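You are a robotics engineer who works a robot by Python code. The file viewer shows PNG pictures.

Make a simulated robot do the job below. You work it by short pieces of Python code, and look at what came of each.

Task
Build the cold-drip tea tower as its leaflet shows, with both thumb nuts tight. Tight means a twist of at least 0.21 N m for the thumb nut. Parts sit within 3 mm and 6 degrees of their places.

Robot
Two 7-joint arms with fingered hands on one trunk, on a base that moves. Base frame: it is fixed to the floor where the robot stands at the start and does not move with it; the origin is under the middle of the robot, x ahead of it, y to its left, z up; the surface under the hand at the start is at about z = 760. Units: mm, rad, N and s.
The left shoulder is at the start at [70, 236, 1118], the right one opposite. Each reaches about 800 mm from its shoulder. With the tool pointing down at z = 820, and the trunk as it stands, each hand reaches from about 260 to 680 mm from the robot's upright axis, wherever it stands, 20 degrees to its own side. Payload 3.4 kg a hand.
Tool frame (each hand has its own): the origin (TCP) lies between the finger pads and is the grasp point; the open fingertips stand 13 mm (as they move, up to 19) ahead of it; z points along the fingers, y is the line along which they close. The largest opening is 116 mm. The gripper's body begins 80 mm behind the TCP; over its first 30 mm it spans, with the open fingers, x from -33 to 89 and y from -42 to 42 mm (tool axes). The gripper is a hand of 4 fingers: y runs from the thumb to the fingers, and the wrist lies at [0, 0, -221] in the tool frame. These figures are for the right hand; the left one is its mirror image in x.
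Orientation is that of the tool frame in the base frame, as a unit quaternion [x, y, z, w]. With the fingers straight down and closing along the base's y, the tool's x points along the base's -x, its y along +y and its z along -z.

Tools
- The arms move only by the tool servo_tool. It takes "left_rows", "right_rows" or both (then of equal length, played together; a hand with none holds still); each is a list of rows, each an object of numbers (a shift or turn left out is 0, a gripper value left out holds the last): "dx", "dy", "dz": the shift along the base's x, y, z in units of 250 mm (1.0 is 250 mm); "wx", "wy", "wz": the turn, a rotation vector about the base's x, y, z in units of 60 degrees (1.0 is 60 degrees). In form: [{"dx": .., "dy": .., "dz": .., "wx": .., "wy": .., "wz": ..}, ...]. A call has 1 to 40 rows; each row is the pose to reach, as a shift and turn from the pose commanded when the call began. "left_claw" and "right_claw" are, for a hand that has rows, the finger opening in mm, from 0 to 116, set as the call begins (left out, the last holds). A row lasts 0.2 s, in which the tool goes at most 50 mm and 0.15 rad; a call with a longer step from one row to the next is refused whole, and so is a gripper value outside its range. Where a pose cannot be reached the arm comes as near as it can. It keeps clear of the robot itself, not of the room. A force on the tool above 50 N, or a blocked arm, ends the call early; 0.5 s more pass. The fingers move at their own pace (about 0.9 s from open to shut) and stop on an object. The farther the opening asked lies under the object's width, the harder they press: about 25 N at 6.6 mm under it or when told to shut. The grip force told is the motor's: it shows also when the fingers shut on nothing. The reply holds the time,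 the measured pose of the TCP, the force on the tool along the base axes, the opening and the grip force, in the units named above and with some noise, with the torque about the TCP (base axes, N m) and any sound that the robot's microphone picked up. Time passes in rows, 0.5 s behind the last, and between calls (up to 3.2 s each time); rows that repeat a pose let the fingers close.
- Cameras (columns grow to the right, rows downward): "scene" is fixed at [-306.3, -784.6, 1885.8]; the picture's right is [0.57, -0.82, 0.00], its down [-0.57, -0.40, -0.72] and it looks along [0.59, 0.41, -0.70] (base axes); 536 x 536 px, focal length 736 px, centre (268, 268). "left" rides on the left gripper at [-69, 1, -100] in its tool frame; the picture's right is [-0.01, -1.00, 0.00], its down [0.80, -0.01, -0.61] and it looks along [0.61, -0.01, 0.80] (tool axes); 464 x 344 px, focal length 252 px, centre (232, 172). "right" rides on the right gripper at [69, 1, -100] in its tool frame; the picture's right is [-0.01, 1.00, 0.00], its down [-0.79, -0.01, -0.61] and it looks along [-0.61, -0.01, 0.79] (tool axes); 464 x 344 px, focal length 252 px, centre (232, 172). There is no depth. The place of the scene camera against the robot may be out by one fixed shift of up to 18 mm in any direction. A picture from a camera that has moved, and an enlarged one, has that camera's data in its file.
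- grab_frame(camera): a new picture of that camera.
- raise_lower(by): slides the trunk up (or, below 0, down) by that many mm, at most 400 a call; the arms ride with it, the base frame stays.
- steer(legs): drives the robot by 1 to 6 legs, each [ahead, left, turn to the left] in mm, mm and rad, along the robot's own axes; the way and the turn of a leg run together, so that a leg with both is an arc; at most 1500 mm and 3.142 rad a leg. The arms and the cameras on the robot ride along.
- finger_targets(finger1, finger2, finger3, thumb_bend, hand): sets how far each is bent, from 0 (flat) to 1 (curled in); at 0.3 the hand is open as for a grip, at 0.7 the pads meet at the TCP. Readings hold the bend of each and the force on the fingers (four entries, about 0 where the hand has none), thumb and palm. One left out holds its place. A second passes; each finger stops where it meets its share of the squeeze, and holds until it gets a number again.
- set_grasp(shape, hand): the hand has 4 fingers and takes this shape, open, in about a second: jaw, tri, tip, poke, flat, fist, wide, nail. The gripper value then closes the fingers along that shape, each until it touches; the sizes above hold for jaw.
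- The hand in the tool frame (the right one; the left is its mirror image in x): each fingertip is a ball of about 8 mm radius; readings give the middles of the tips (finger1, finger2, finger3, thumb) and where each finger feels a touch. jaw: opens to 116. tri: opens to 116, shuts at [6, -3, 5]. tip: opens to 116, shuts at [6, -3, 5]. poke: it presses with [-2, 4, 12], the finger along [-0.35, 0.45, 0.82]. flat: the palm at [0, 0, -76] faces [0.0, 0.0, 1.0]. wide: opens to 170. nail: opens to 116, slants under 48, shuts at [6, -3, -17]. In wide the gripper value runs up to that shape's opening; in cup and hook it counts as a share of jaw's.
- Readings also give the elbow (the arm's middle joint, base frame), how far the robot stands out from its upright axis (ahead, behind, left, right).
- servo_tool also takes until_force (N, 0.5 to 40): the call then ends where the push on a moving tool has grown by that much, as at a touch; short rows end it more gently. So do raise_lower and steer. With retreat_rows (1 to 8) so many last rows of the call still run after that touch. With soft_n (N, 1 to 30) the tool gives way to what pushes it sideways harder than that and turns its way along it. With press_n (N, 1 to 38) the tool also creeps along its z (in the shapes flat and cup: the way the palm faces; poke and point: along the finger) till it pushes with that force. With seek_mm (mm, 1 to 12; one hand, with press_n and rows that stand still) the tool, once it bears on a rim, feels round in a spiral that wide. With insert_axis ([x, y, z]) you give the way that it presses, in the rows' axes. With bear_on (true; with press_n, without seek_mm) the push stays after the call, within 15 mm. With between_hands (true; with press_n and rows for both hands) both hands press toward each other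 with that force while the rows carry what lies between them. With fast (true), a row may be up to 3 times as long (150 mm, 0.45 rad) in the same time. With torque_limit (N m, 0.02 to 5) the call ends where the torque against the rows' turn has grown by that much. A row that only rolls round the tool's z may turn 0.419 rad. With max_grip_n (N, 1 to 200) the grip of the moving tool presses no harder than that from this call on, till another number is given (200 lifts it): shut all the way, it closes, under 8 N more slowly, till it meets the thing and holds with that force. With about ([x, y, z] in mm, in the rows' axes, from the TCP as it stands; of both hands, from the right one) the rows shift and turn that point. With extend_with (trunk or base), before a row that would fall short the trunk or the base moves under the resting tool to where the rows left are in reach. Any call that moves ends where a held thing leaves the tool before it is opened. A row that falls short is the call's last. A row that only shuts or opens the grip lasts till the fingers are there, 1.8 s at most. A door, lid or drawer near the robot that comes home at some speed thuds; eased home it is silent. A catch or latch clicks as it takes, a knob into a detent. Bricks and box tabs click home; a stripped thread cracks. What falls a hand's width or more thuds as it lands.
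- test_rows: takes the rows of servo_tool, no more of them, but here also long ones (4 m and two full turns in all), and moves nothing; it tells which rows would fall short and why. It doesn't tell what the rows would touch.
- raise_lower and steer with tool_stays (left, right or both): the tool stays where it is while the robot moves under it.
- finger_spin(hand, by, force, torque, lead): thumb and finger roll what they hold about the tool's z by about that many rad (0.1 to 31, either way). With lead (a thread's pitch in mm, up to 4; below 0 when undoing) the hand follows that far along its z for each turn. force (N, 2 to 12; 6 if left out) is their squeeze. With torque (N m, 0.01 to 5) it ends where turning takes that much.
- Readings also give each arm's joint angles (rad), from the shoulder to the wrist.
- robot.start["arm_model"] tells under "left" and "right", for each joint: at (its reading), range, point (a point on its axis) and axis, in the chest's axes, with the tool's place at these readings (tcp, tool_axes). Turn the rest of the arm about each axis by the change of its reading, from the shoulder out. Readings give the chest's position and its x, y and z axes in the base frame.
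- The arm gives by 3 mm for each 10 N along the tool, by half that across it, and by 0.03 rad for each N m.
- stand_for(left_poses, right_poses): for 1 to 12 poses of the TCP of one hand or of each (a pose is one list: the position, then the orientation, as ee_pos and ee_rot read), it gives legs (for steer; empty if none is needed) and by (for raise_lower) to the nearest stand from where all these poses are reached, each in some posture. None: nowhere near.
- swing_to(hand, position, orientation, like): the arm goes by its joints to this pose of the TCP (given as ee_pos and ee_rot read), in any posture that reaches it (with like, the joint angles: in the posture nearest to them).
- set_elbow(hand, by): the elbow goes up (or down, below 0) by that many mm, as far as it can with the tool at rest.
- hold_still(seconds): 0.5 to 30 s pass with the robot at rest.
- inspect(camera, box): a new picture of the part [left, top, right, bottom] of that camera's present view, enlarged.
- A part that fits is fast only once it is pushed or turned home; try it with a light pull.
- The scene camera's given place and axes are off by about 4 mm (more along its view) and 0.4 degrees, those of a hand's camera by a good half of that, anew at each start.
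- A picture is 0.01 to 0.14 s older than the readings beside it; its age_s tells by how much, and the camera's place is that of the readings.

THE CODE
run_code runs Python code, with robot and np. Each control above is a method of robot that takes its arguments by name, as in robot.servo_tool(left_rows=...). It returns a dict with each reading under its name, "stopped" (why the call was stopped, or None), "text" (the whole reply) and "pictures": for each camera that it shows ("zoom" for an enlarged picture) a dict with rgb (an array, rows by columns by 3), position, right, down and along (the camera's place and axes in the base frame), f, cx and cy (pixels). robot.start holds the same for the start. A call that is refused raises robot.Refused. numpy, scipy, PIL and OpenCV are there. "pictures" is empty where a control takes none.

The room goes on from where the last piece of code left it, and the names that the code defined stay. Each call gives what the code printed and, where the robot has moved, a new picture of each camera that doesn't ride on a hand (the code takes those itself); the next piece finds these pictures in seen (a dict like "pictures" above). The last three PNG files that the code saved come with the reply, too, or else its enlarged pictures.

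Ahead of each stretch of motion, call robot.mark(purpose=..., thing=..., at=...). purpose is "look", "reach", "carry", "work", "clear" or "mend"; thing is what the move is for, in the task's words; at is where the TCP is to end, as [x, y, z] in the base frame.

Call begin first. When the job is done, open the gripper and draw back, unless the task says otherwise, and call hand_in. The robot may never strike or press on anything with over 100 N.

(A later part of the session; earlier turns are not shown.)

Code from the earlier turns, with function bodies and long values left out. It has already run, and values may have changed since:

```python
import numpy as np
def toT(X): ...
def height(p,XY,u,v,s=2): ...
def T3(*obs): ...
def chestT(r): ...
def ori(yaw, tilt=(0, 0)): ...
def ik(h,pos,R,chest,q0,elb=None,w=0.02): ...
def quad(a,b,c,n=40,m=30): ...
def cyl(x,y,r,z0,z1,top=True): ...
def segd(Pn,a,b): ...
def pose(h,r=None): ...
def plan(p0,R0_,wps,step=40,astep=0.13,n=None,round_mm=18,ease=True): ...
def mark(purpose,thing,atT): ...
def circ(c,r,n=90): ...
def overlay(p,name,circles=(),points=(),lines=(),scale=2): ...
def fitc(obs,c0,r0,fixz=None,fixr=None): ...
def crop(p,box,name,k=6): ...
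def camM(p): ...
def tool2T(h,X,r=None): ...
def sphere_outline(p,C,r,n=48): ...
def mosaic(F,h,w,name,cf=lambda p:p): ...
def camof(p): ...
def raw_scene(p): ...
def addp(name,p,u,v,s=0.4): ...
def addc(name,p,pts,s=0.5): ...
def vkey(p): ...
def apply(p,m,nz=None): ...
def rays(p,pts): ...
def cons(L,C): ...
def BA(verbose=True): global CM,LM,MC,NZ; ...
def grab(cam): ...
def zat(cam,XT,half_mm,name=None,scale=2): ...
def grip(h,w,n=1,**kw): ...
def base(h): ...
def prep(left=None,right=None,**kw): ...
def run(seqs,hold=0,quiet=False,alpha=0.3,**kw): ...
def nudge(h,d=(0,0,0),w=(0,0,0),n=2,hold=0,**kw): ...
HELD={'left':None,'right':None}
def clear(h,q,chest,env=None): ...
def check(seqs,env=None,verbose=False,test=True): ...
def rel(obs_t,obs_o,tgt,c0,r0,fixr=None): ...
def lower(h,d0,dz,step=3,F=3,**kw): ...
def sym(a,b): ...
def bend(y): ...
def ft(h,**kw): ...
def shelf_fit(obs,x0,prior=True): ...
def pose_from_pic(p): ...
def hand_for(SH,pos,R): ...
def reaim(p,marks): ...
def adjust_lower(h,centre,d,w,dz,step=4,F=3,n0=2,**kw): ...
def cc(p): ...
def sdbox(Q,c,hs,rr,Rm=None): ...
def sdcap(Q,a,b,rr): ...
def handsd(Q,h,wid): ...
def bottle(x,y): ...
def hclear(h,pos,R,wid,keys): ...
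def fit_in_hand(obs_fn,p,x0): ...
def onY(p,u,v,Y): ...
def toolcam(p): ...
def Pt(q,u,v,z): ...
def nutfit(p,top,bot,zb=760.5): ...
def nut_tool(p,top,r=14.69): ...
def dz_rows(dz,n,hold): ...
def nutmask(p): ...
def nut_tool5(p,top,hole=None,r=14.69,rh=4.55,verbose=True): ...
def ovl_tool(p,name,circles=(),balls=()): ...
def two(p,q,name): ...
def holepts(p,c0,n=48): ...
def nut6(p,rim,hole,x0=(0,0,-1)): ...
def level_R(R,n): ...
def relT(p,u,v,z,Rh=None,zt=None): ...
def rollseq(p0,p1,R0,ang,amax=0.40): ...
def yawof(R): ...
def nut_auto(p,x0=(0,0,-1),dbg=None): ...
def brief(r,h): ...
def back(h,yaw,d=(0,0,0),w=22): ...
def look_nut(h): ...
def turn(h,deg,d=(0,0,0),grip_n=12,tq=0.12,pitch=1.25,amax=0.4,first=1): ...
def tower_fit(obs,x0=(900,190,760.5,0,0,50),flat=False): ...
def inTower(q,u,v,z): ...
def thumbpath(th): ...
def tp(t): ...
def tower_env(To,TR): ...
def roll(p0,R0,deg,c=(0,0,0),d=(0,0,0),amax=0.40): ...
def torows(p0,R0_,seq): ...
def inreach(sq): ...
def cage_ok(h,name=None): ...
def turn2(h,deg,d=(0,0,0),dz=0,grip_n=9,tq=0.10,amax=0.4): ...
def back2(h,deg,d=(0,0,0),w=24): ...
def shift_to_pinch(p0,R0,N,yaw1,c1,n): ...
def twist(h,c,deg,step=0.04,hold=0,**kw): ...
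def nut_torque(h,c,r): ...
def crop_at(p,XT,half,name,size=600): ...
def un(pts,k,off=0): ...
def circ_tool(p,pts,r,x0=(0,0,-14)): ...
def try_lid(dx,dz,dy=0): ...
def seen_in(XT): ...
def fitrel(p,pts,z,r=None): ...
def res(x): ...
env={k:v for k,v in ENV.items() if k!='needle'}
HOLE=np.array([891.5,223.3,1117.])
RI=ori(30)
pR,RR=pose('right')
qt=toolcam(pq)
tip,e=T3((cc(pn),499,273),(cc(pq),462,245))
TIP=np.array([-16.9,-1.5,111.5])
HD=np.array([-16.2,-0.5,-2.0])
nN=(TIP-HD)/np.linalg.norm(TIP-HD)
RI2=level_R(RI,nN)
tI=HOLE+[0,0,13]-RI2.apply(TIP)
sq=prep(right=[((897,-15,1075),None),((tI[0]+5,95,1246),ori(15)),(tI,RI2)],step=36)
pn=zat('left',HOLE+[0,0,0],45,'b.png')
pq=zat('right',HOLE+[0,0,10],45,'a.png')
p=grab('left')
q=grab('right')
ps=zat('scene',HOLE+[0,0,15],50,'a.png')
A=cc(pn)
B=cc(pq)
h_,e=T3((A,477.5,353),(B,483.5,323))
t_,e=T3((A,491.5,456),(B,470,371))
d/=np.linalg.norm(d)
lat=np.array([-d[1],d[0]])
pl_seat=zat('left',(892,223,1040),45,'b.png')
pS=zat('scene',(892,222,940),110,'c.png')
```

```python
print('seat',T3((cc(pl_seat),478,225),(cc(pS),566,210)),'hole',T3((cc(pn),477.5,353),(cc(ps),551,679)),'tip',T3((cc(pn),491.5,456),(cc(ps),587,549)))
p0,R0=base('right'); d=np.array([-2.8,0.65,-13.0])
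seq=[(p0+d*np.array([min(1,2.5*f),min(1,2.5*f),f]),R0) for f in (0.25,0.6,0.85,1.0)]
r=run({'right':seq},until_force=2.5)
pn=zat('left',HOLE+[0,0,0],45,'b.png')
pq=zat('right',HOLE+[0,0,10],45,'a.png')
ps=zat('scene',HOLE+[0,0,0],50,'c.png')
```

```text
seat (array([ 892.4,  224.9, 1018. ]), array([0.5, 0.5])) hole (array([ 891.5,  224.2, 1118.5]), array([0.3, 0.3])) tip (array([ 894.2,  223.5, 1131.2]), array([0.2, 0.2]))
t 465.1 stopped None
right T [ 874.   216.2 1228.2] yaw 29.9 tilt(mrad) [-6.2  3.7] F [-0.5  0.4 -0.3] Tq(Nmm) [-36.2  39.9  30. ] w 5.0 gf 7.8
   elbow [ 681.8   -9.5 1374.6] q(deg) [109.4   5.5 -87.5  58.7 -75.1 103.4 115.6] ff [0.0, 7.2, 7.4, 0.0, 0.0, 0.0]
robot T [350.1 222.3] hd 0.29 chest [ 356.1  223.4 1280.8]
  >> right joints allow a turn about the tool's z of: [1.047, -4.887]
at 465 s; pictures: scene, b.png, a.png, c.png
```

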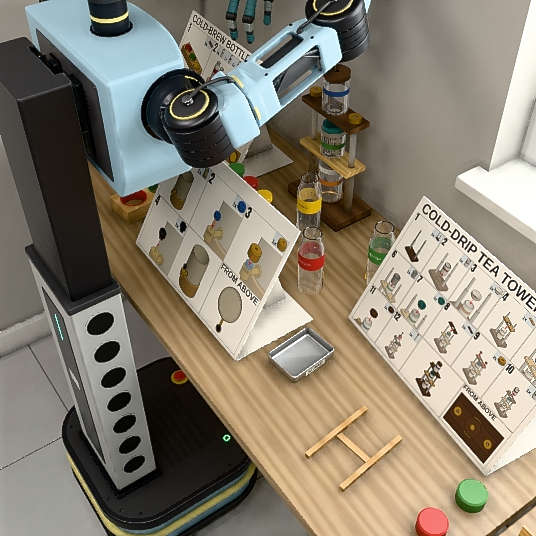

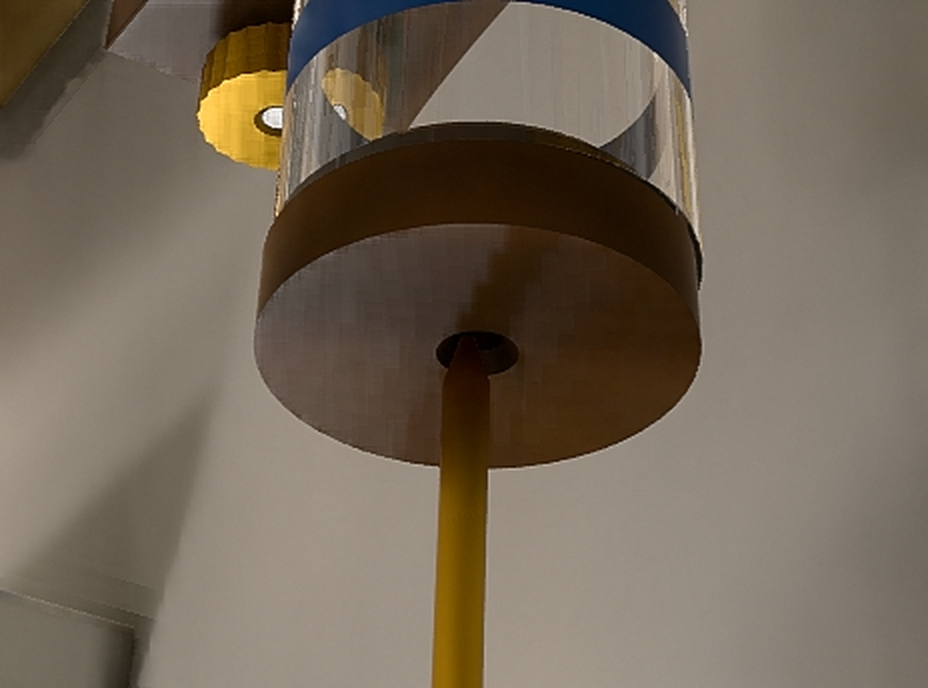

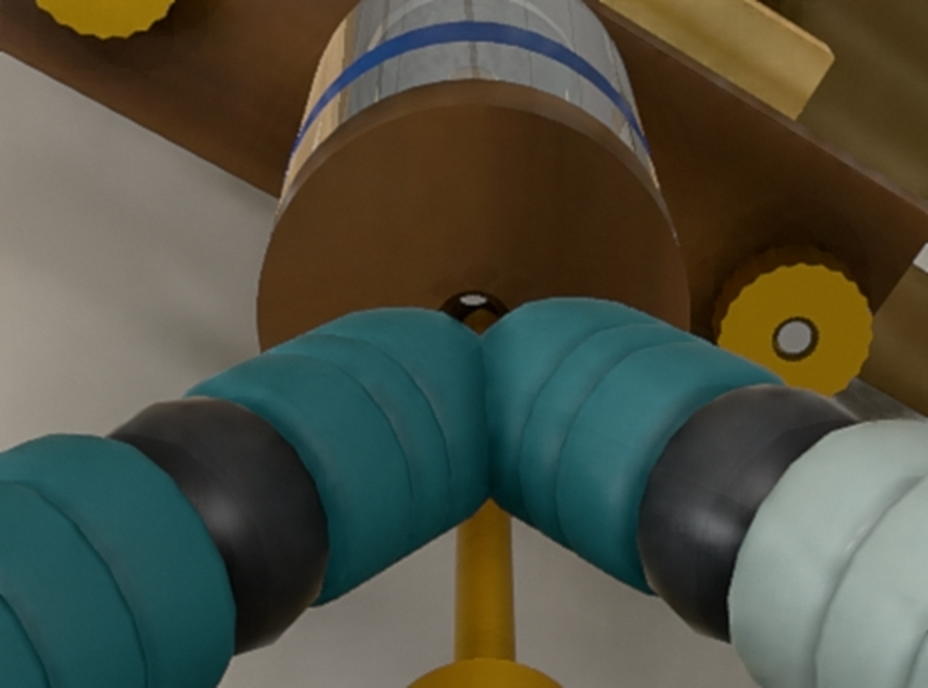

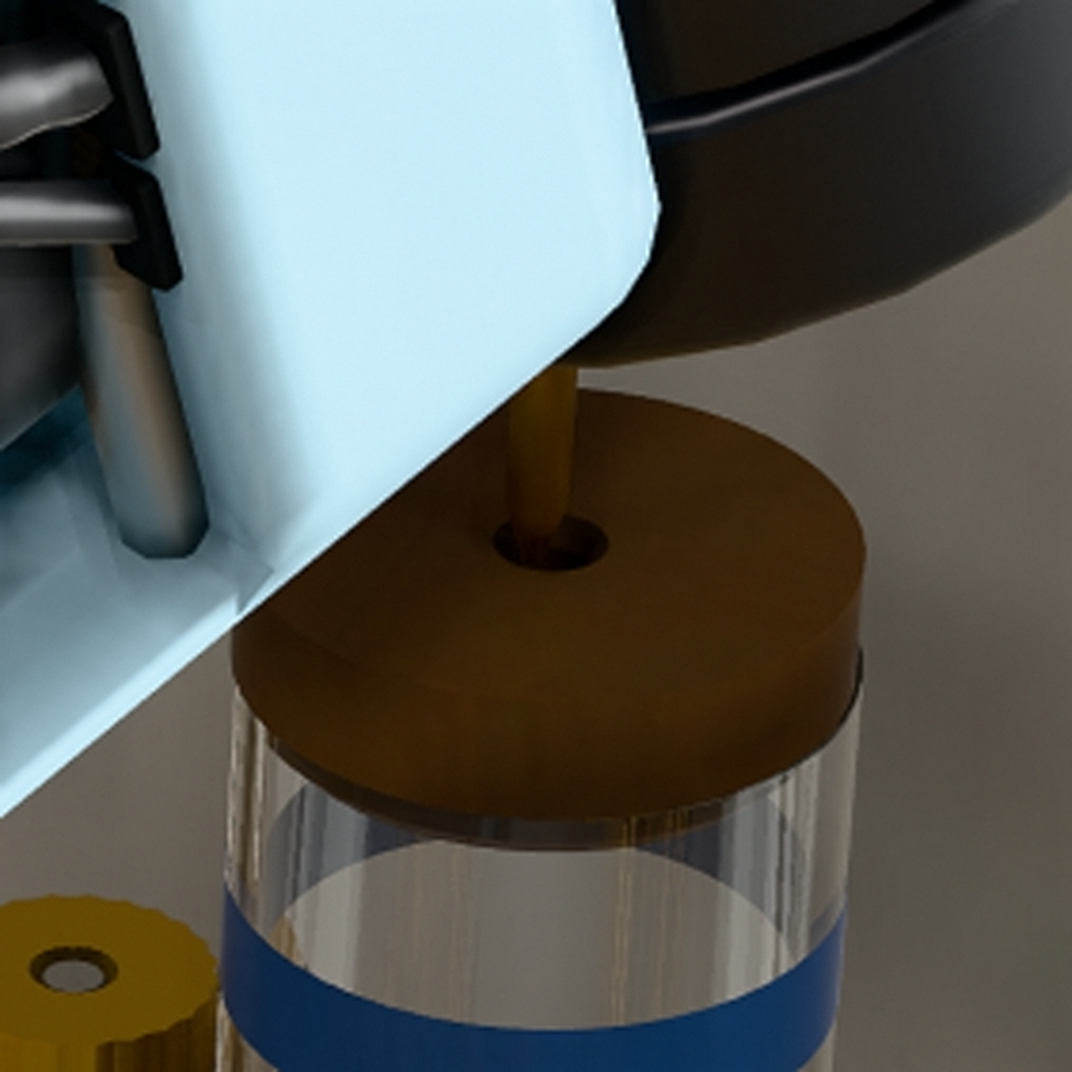

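```python
r=lower('right',(1.7,0.0),55,step=5,F=2.2)
pn=zat('left',HOLE+[0,0,-35],80,'b.png')
pq=zat('right',HOLE+[0,0,10],45,'a.png')
ps=zat('scene',HOLE+[0,0,-45],70,'c.png')
```

```text
t 468.0 stopped None
right T [ 875.9  216.8 1174.6] yaw 29.9 tilt(mrad) [-6.2  3.7] F [-0.8 -0.8 -0.2] Tq(Nmm) [  2.4  22.2 -20. ] w 5.0 gf 8.1
   elbow [ 687.9  -25.  1349.8] q(deg) [104.4   8.  -89.9  64.7 -77.6  97.8 117.8] ff [0.1, 7.3, 7.5, 0.1, 0.1, 0.0]
robot T [350.1 222.3] hd 0.29 chest [ 356.1  223.3 1280.8]
  >> right joints allow a turn about the tool's z of: [1.047, -5.061]
at 468 s; pictures: scene, b.png, a.png, c.png
```

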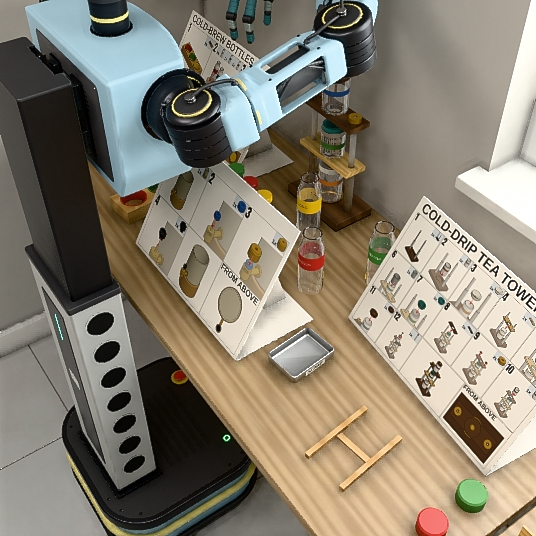

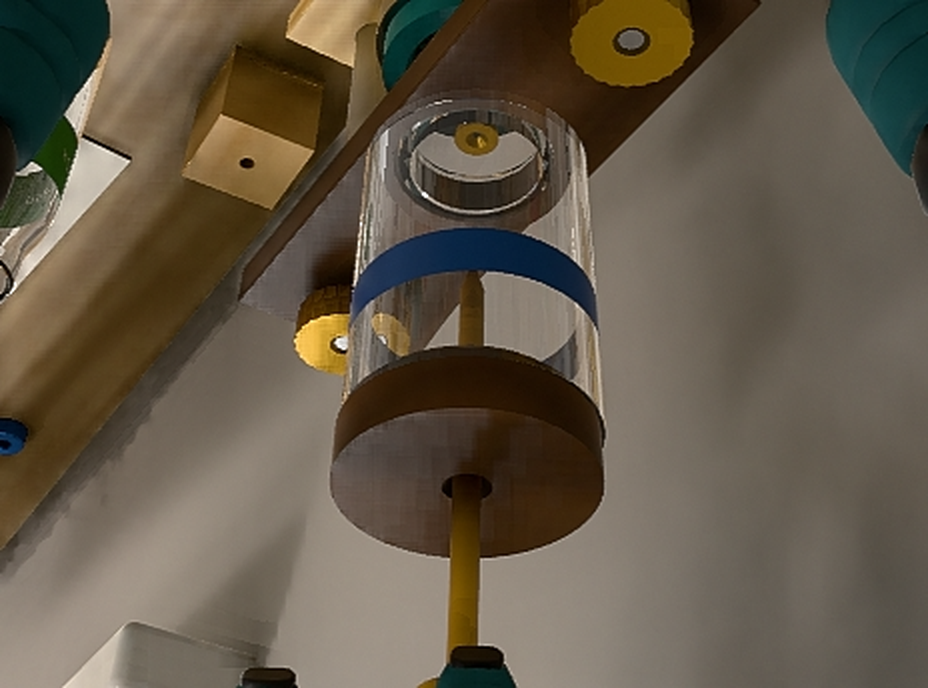

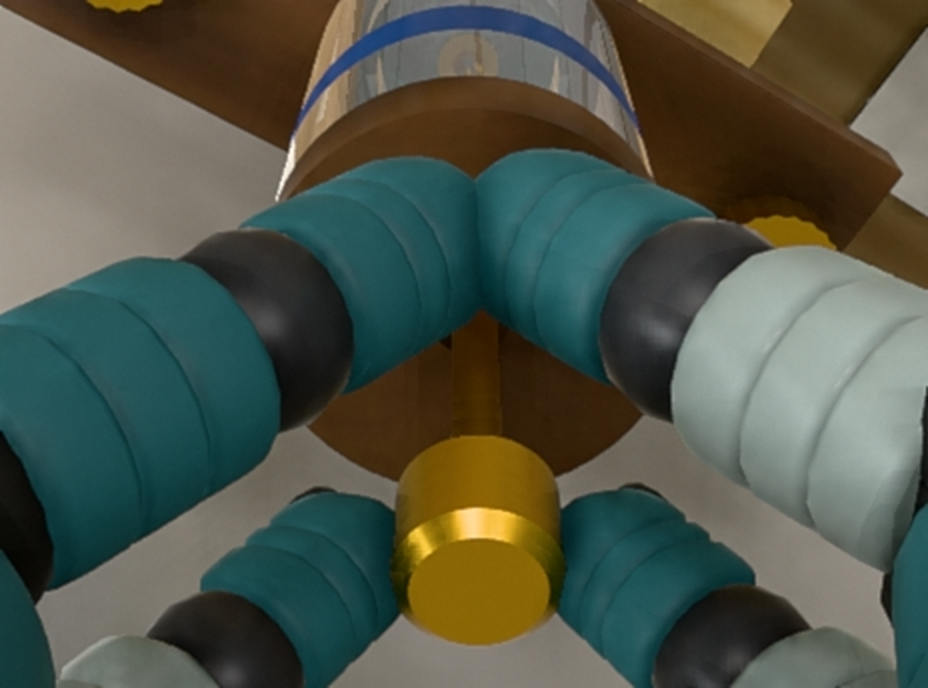

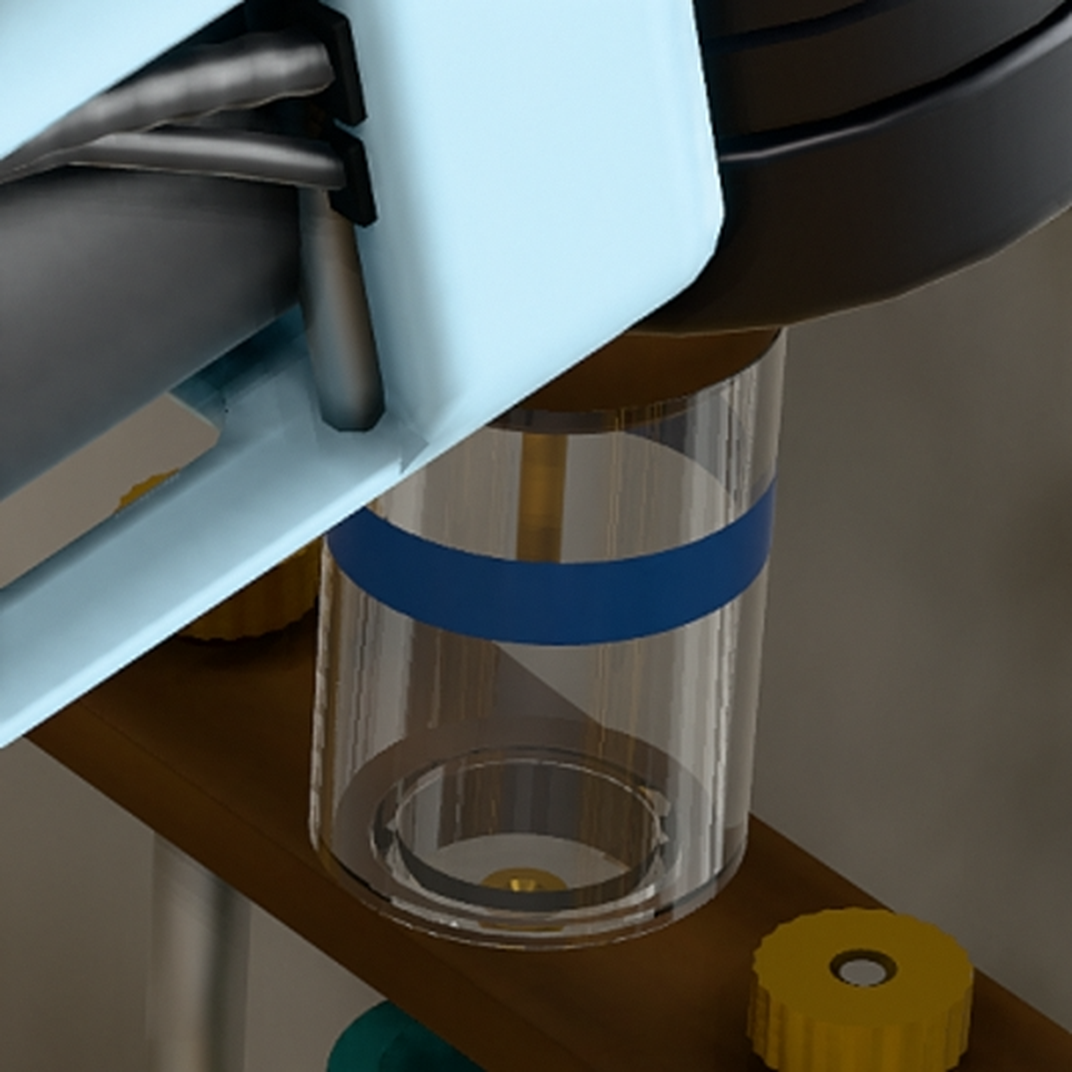

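```python
p0,R0=base('right')
zs=[3,8,13,18,23,28,33,37,40,42.5,45,47,49]
seq=[(p0+np.array([0.3,0,-z]),R0) for z in zs]
r=run({'right':seq},until_force=2.2)
pn=zat('left',HOLE+[0,0,-35],80,'b.png')
pn2=zat('left',HOLE+[0,0,5],30,'a.png')
ps=zat('scene',HOLE+[0,0,-80],50,'c.png')
```

```text
t 470.8 stopped stopped in row 12 (right hand): the force on the tool changed by as much as was asked; the commanded pose now lies on the row's line, as far along as the tool got
right T [ 877.   218.1 1133.4] yaw 29.9 tilt(mrad) [-6.2  3.7] F [-0.7 -0.2 -0.7] Tq(Nmm) [ 10.5 -28.1 -20. ] w 5.1 gf 8.1
   elbow [ 692.1  -27.3 1329.2] q(deg) [100.8   9.1 -92.   67.6 -79.8  93.6 118.9] ff [0.0, 7.7, 8.9, 0.0, 0.1, 0.0]
robot T [350.1 222.2] hd 0.29 chest [ 356.1  223.3 1280.7]
  >> right joints allow a turn about the tool's z of: [0.873, -5.061]
  >> stopped in row 12 (right hand): the force on the tool changed by as much as was asked; the commanded pose now lies on the row's line, as far along as the tool got
at 471 s; pictures: scene, b.png, a.png, c.png
```

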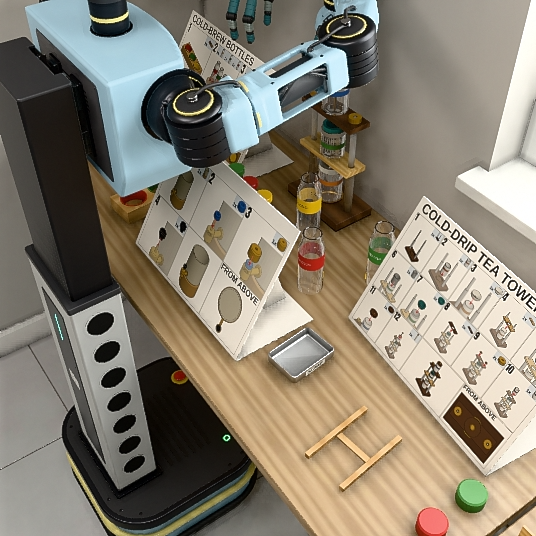

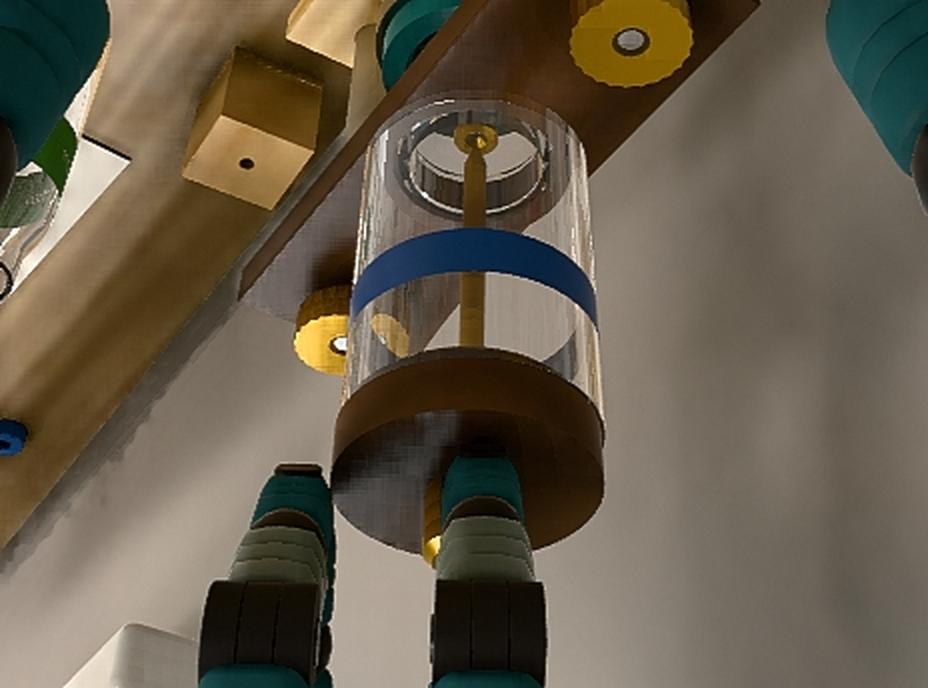

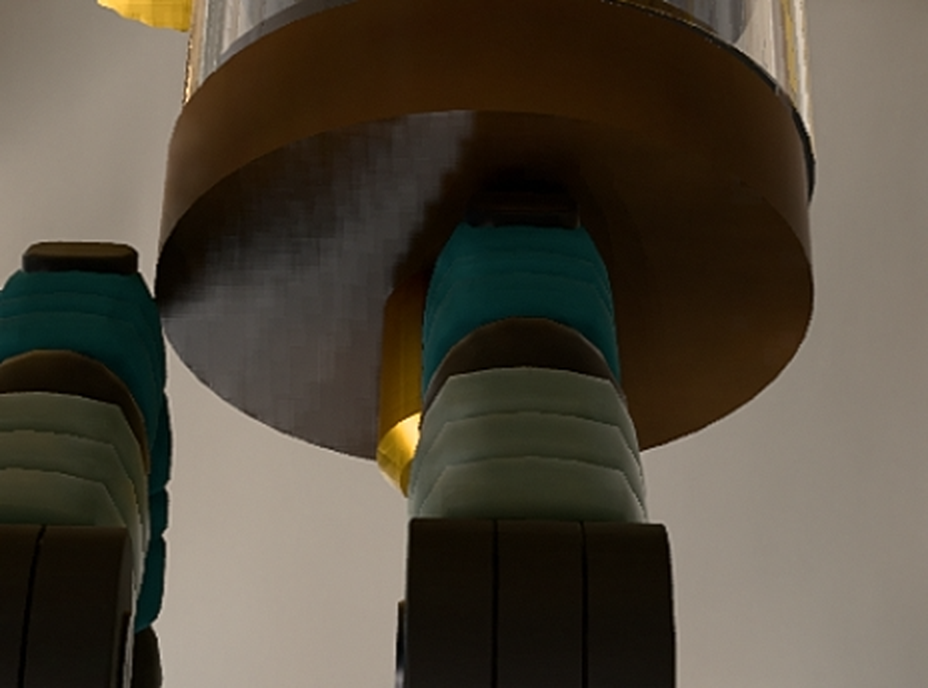

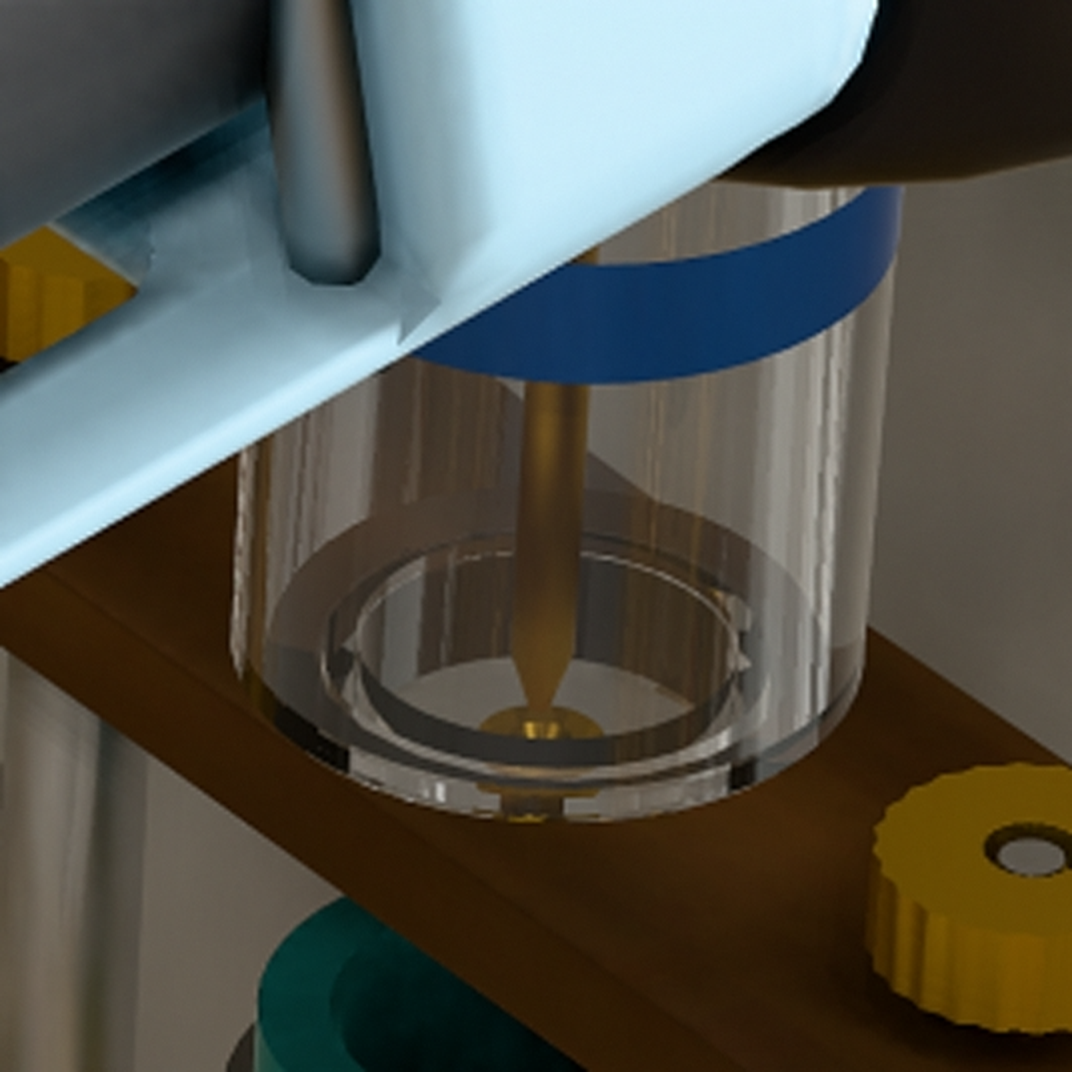

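```python
S1=zat('scene',(892,222,950),75,'a.png')
S2=zat('scene',(892,222,860),75,'b.png')
S3=zat('scene',(892,222,790),95,'c.png')
```

```text
at 471 s; pictures: a.png, b.png, c.png
```

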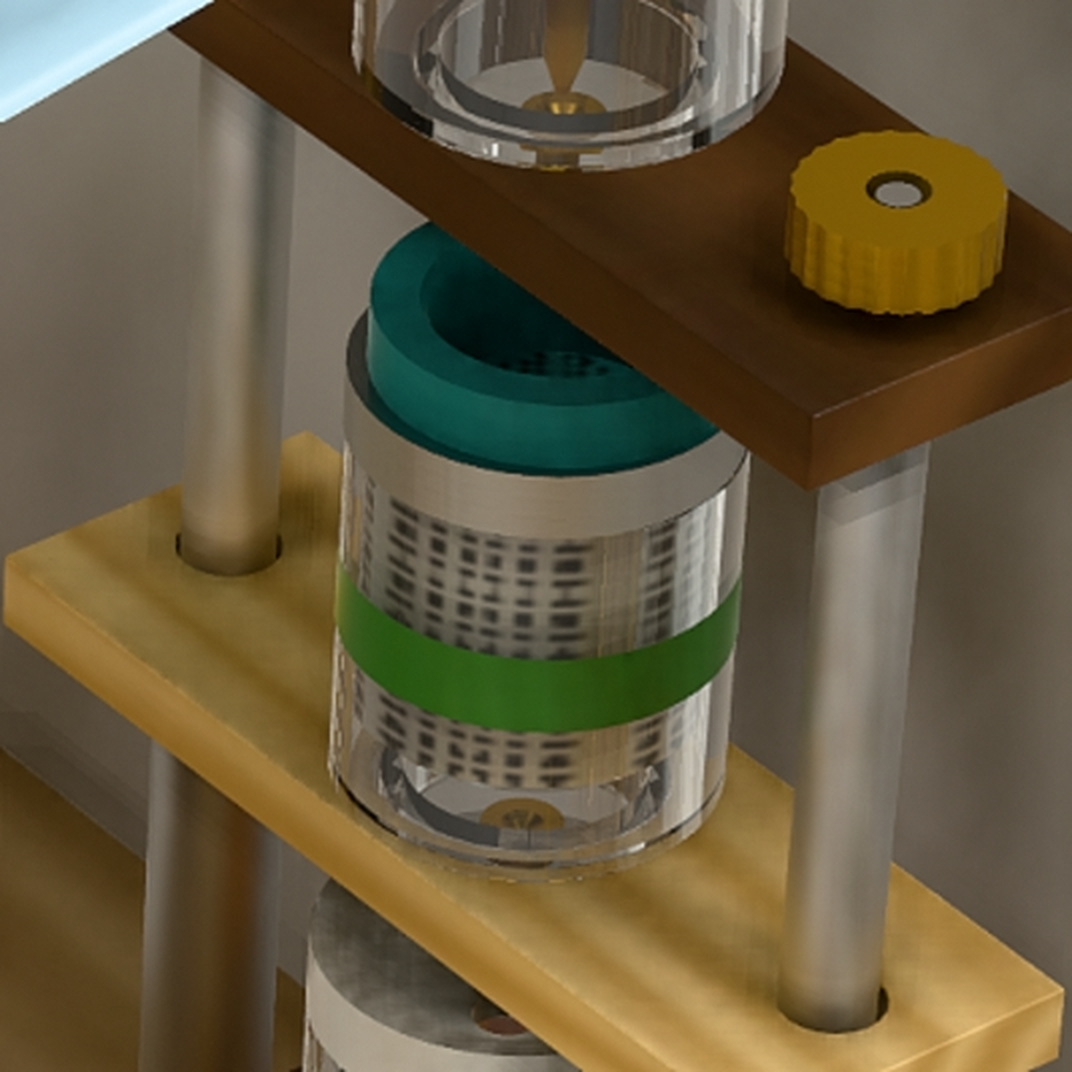

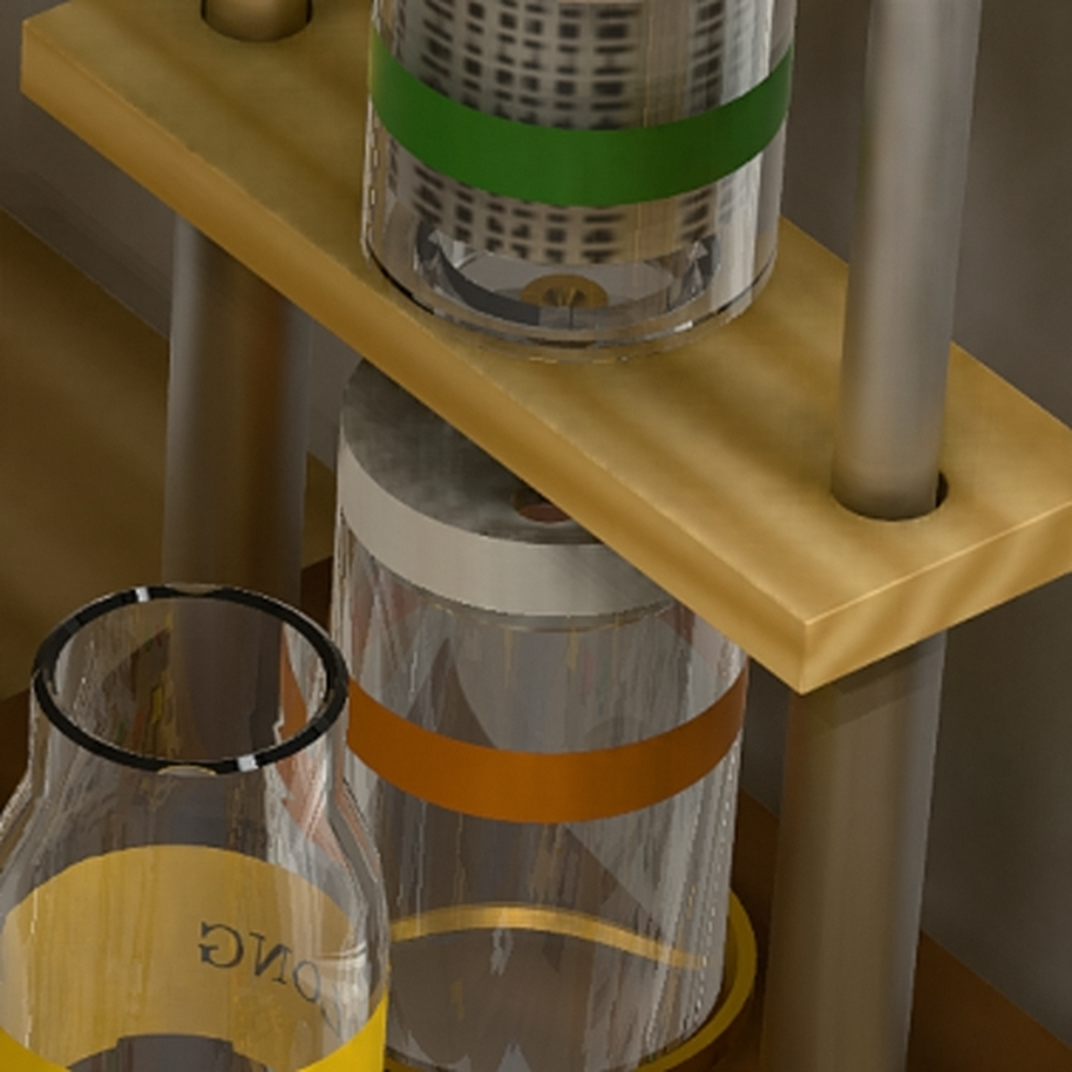

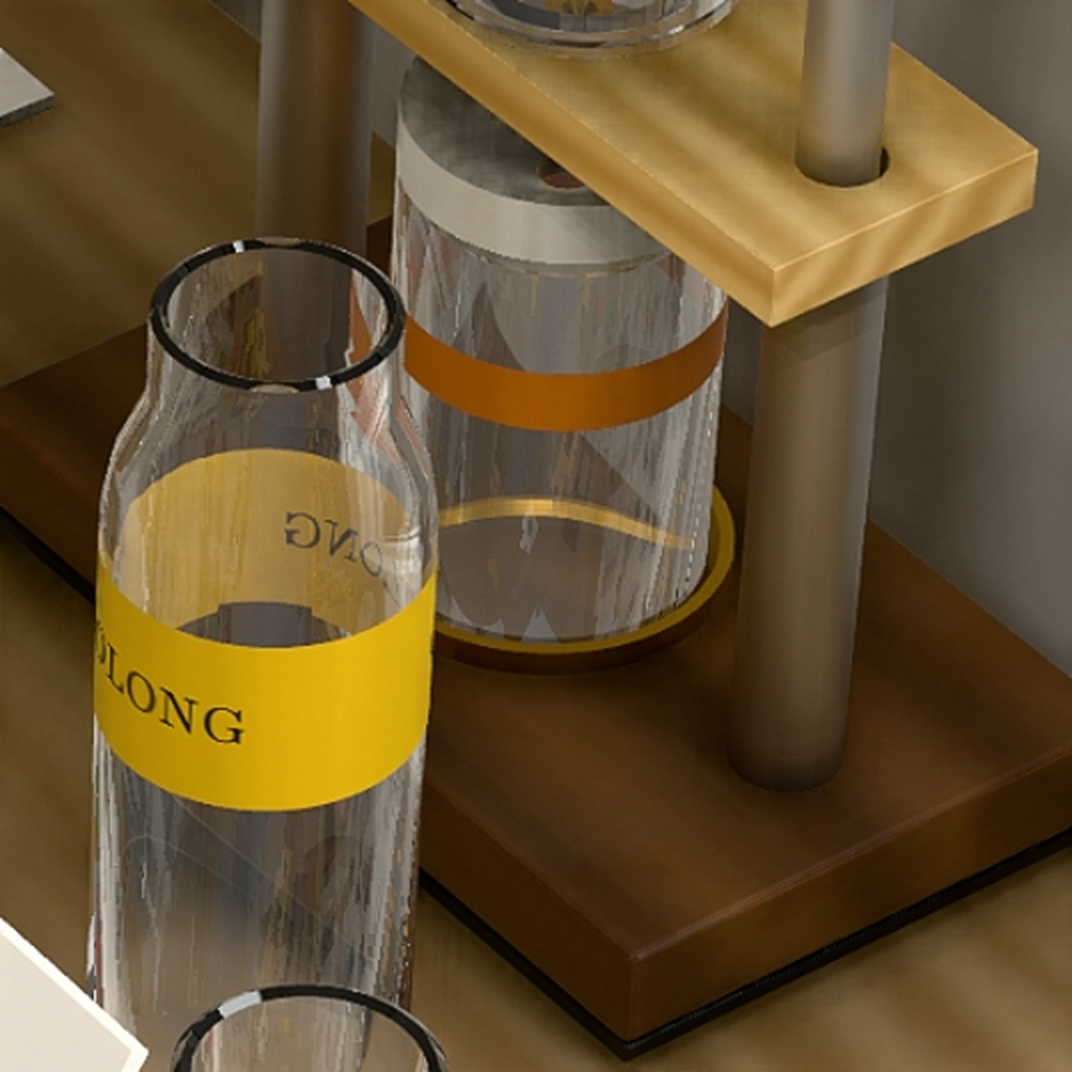

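```python
L1=zat('left',(892,245,955),60,'a.png')
L2=zat('left',(892,245,840),75,'b.png')
```

```text
at 471 s; pictures: a.png, b.png
```

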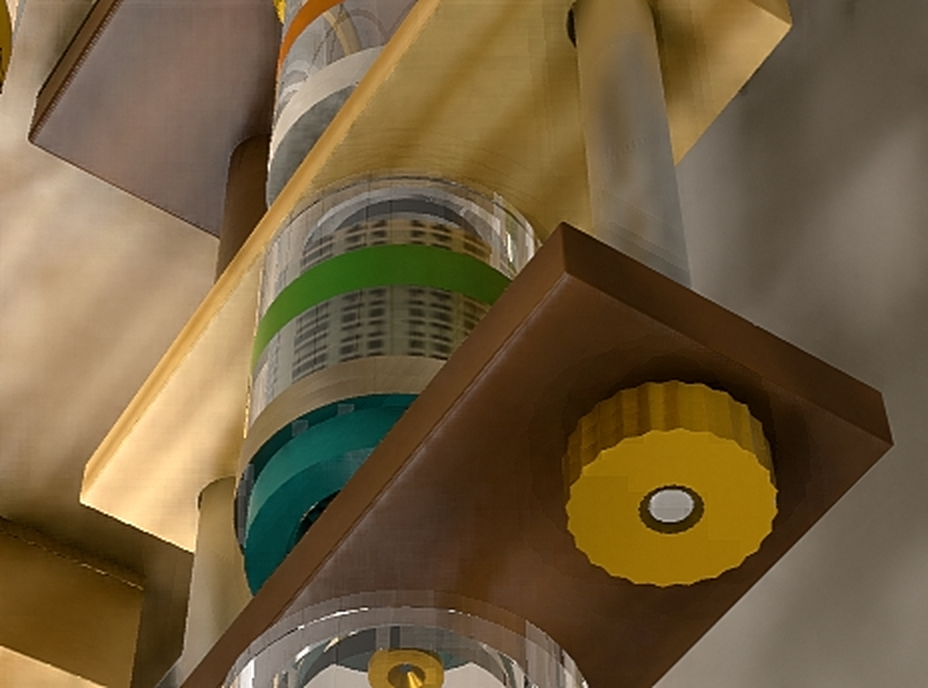

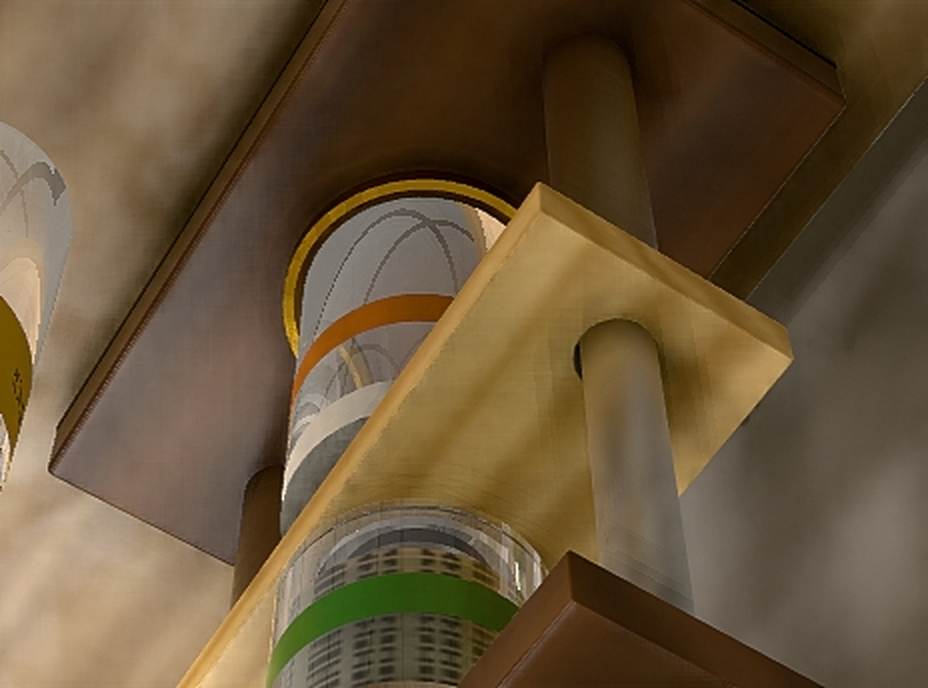

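```python
S4=zat('scene',(892,222,965),40,'a.png')
L3=zat('left',(885,222,965),36,'b.png')
L4=zat('left',(885,222,840),50,'c.png')
```

```text
at 471 s; pictures: a.png, b.png, c.png
```

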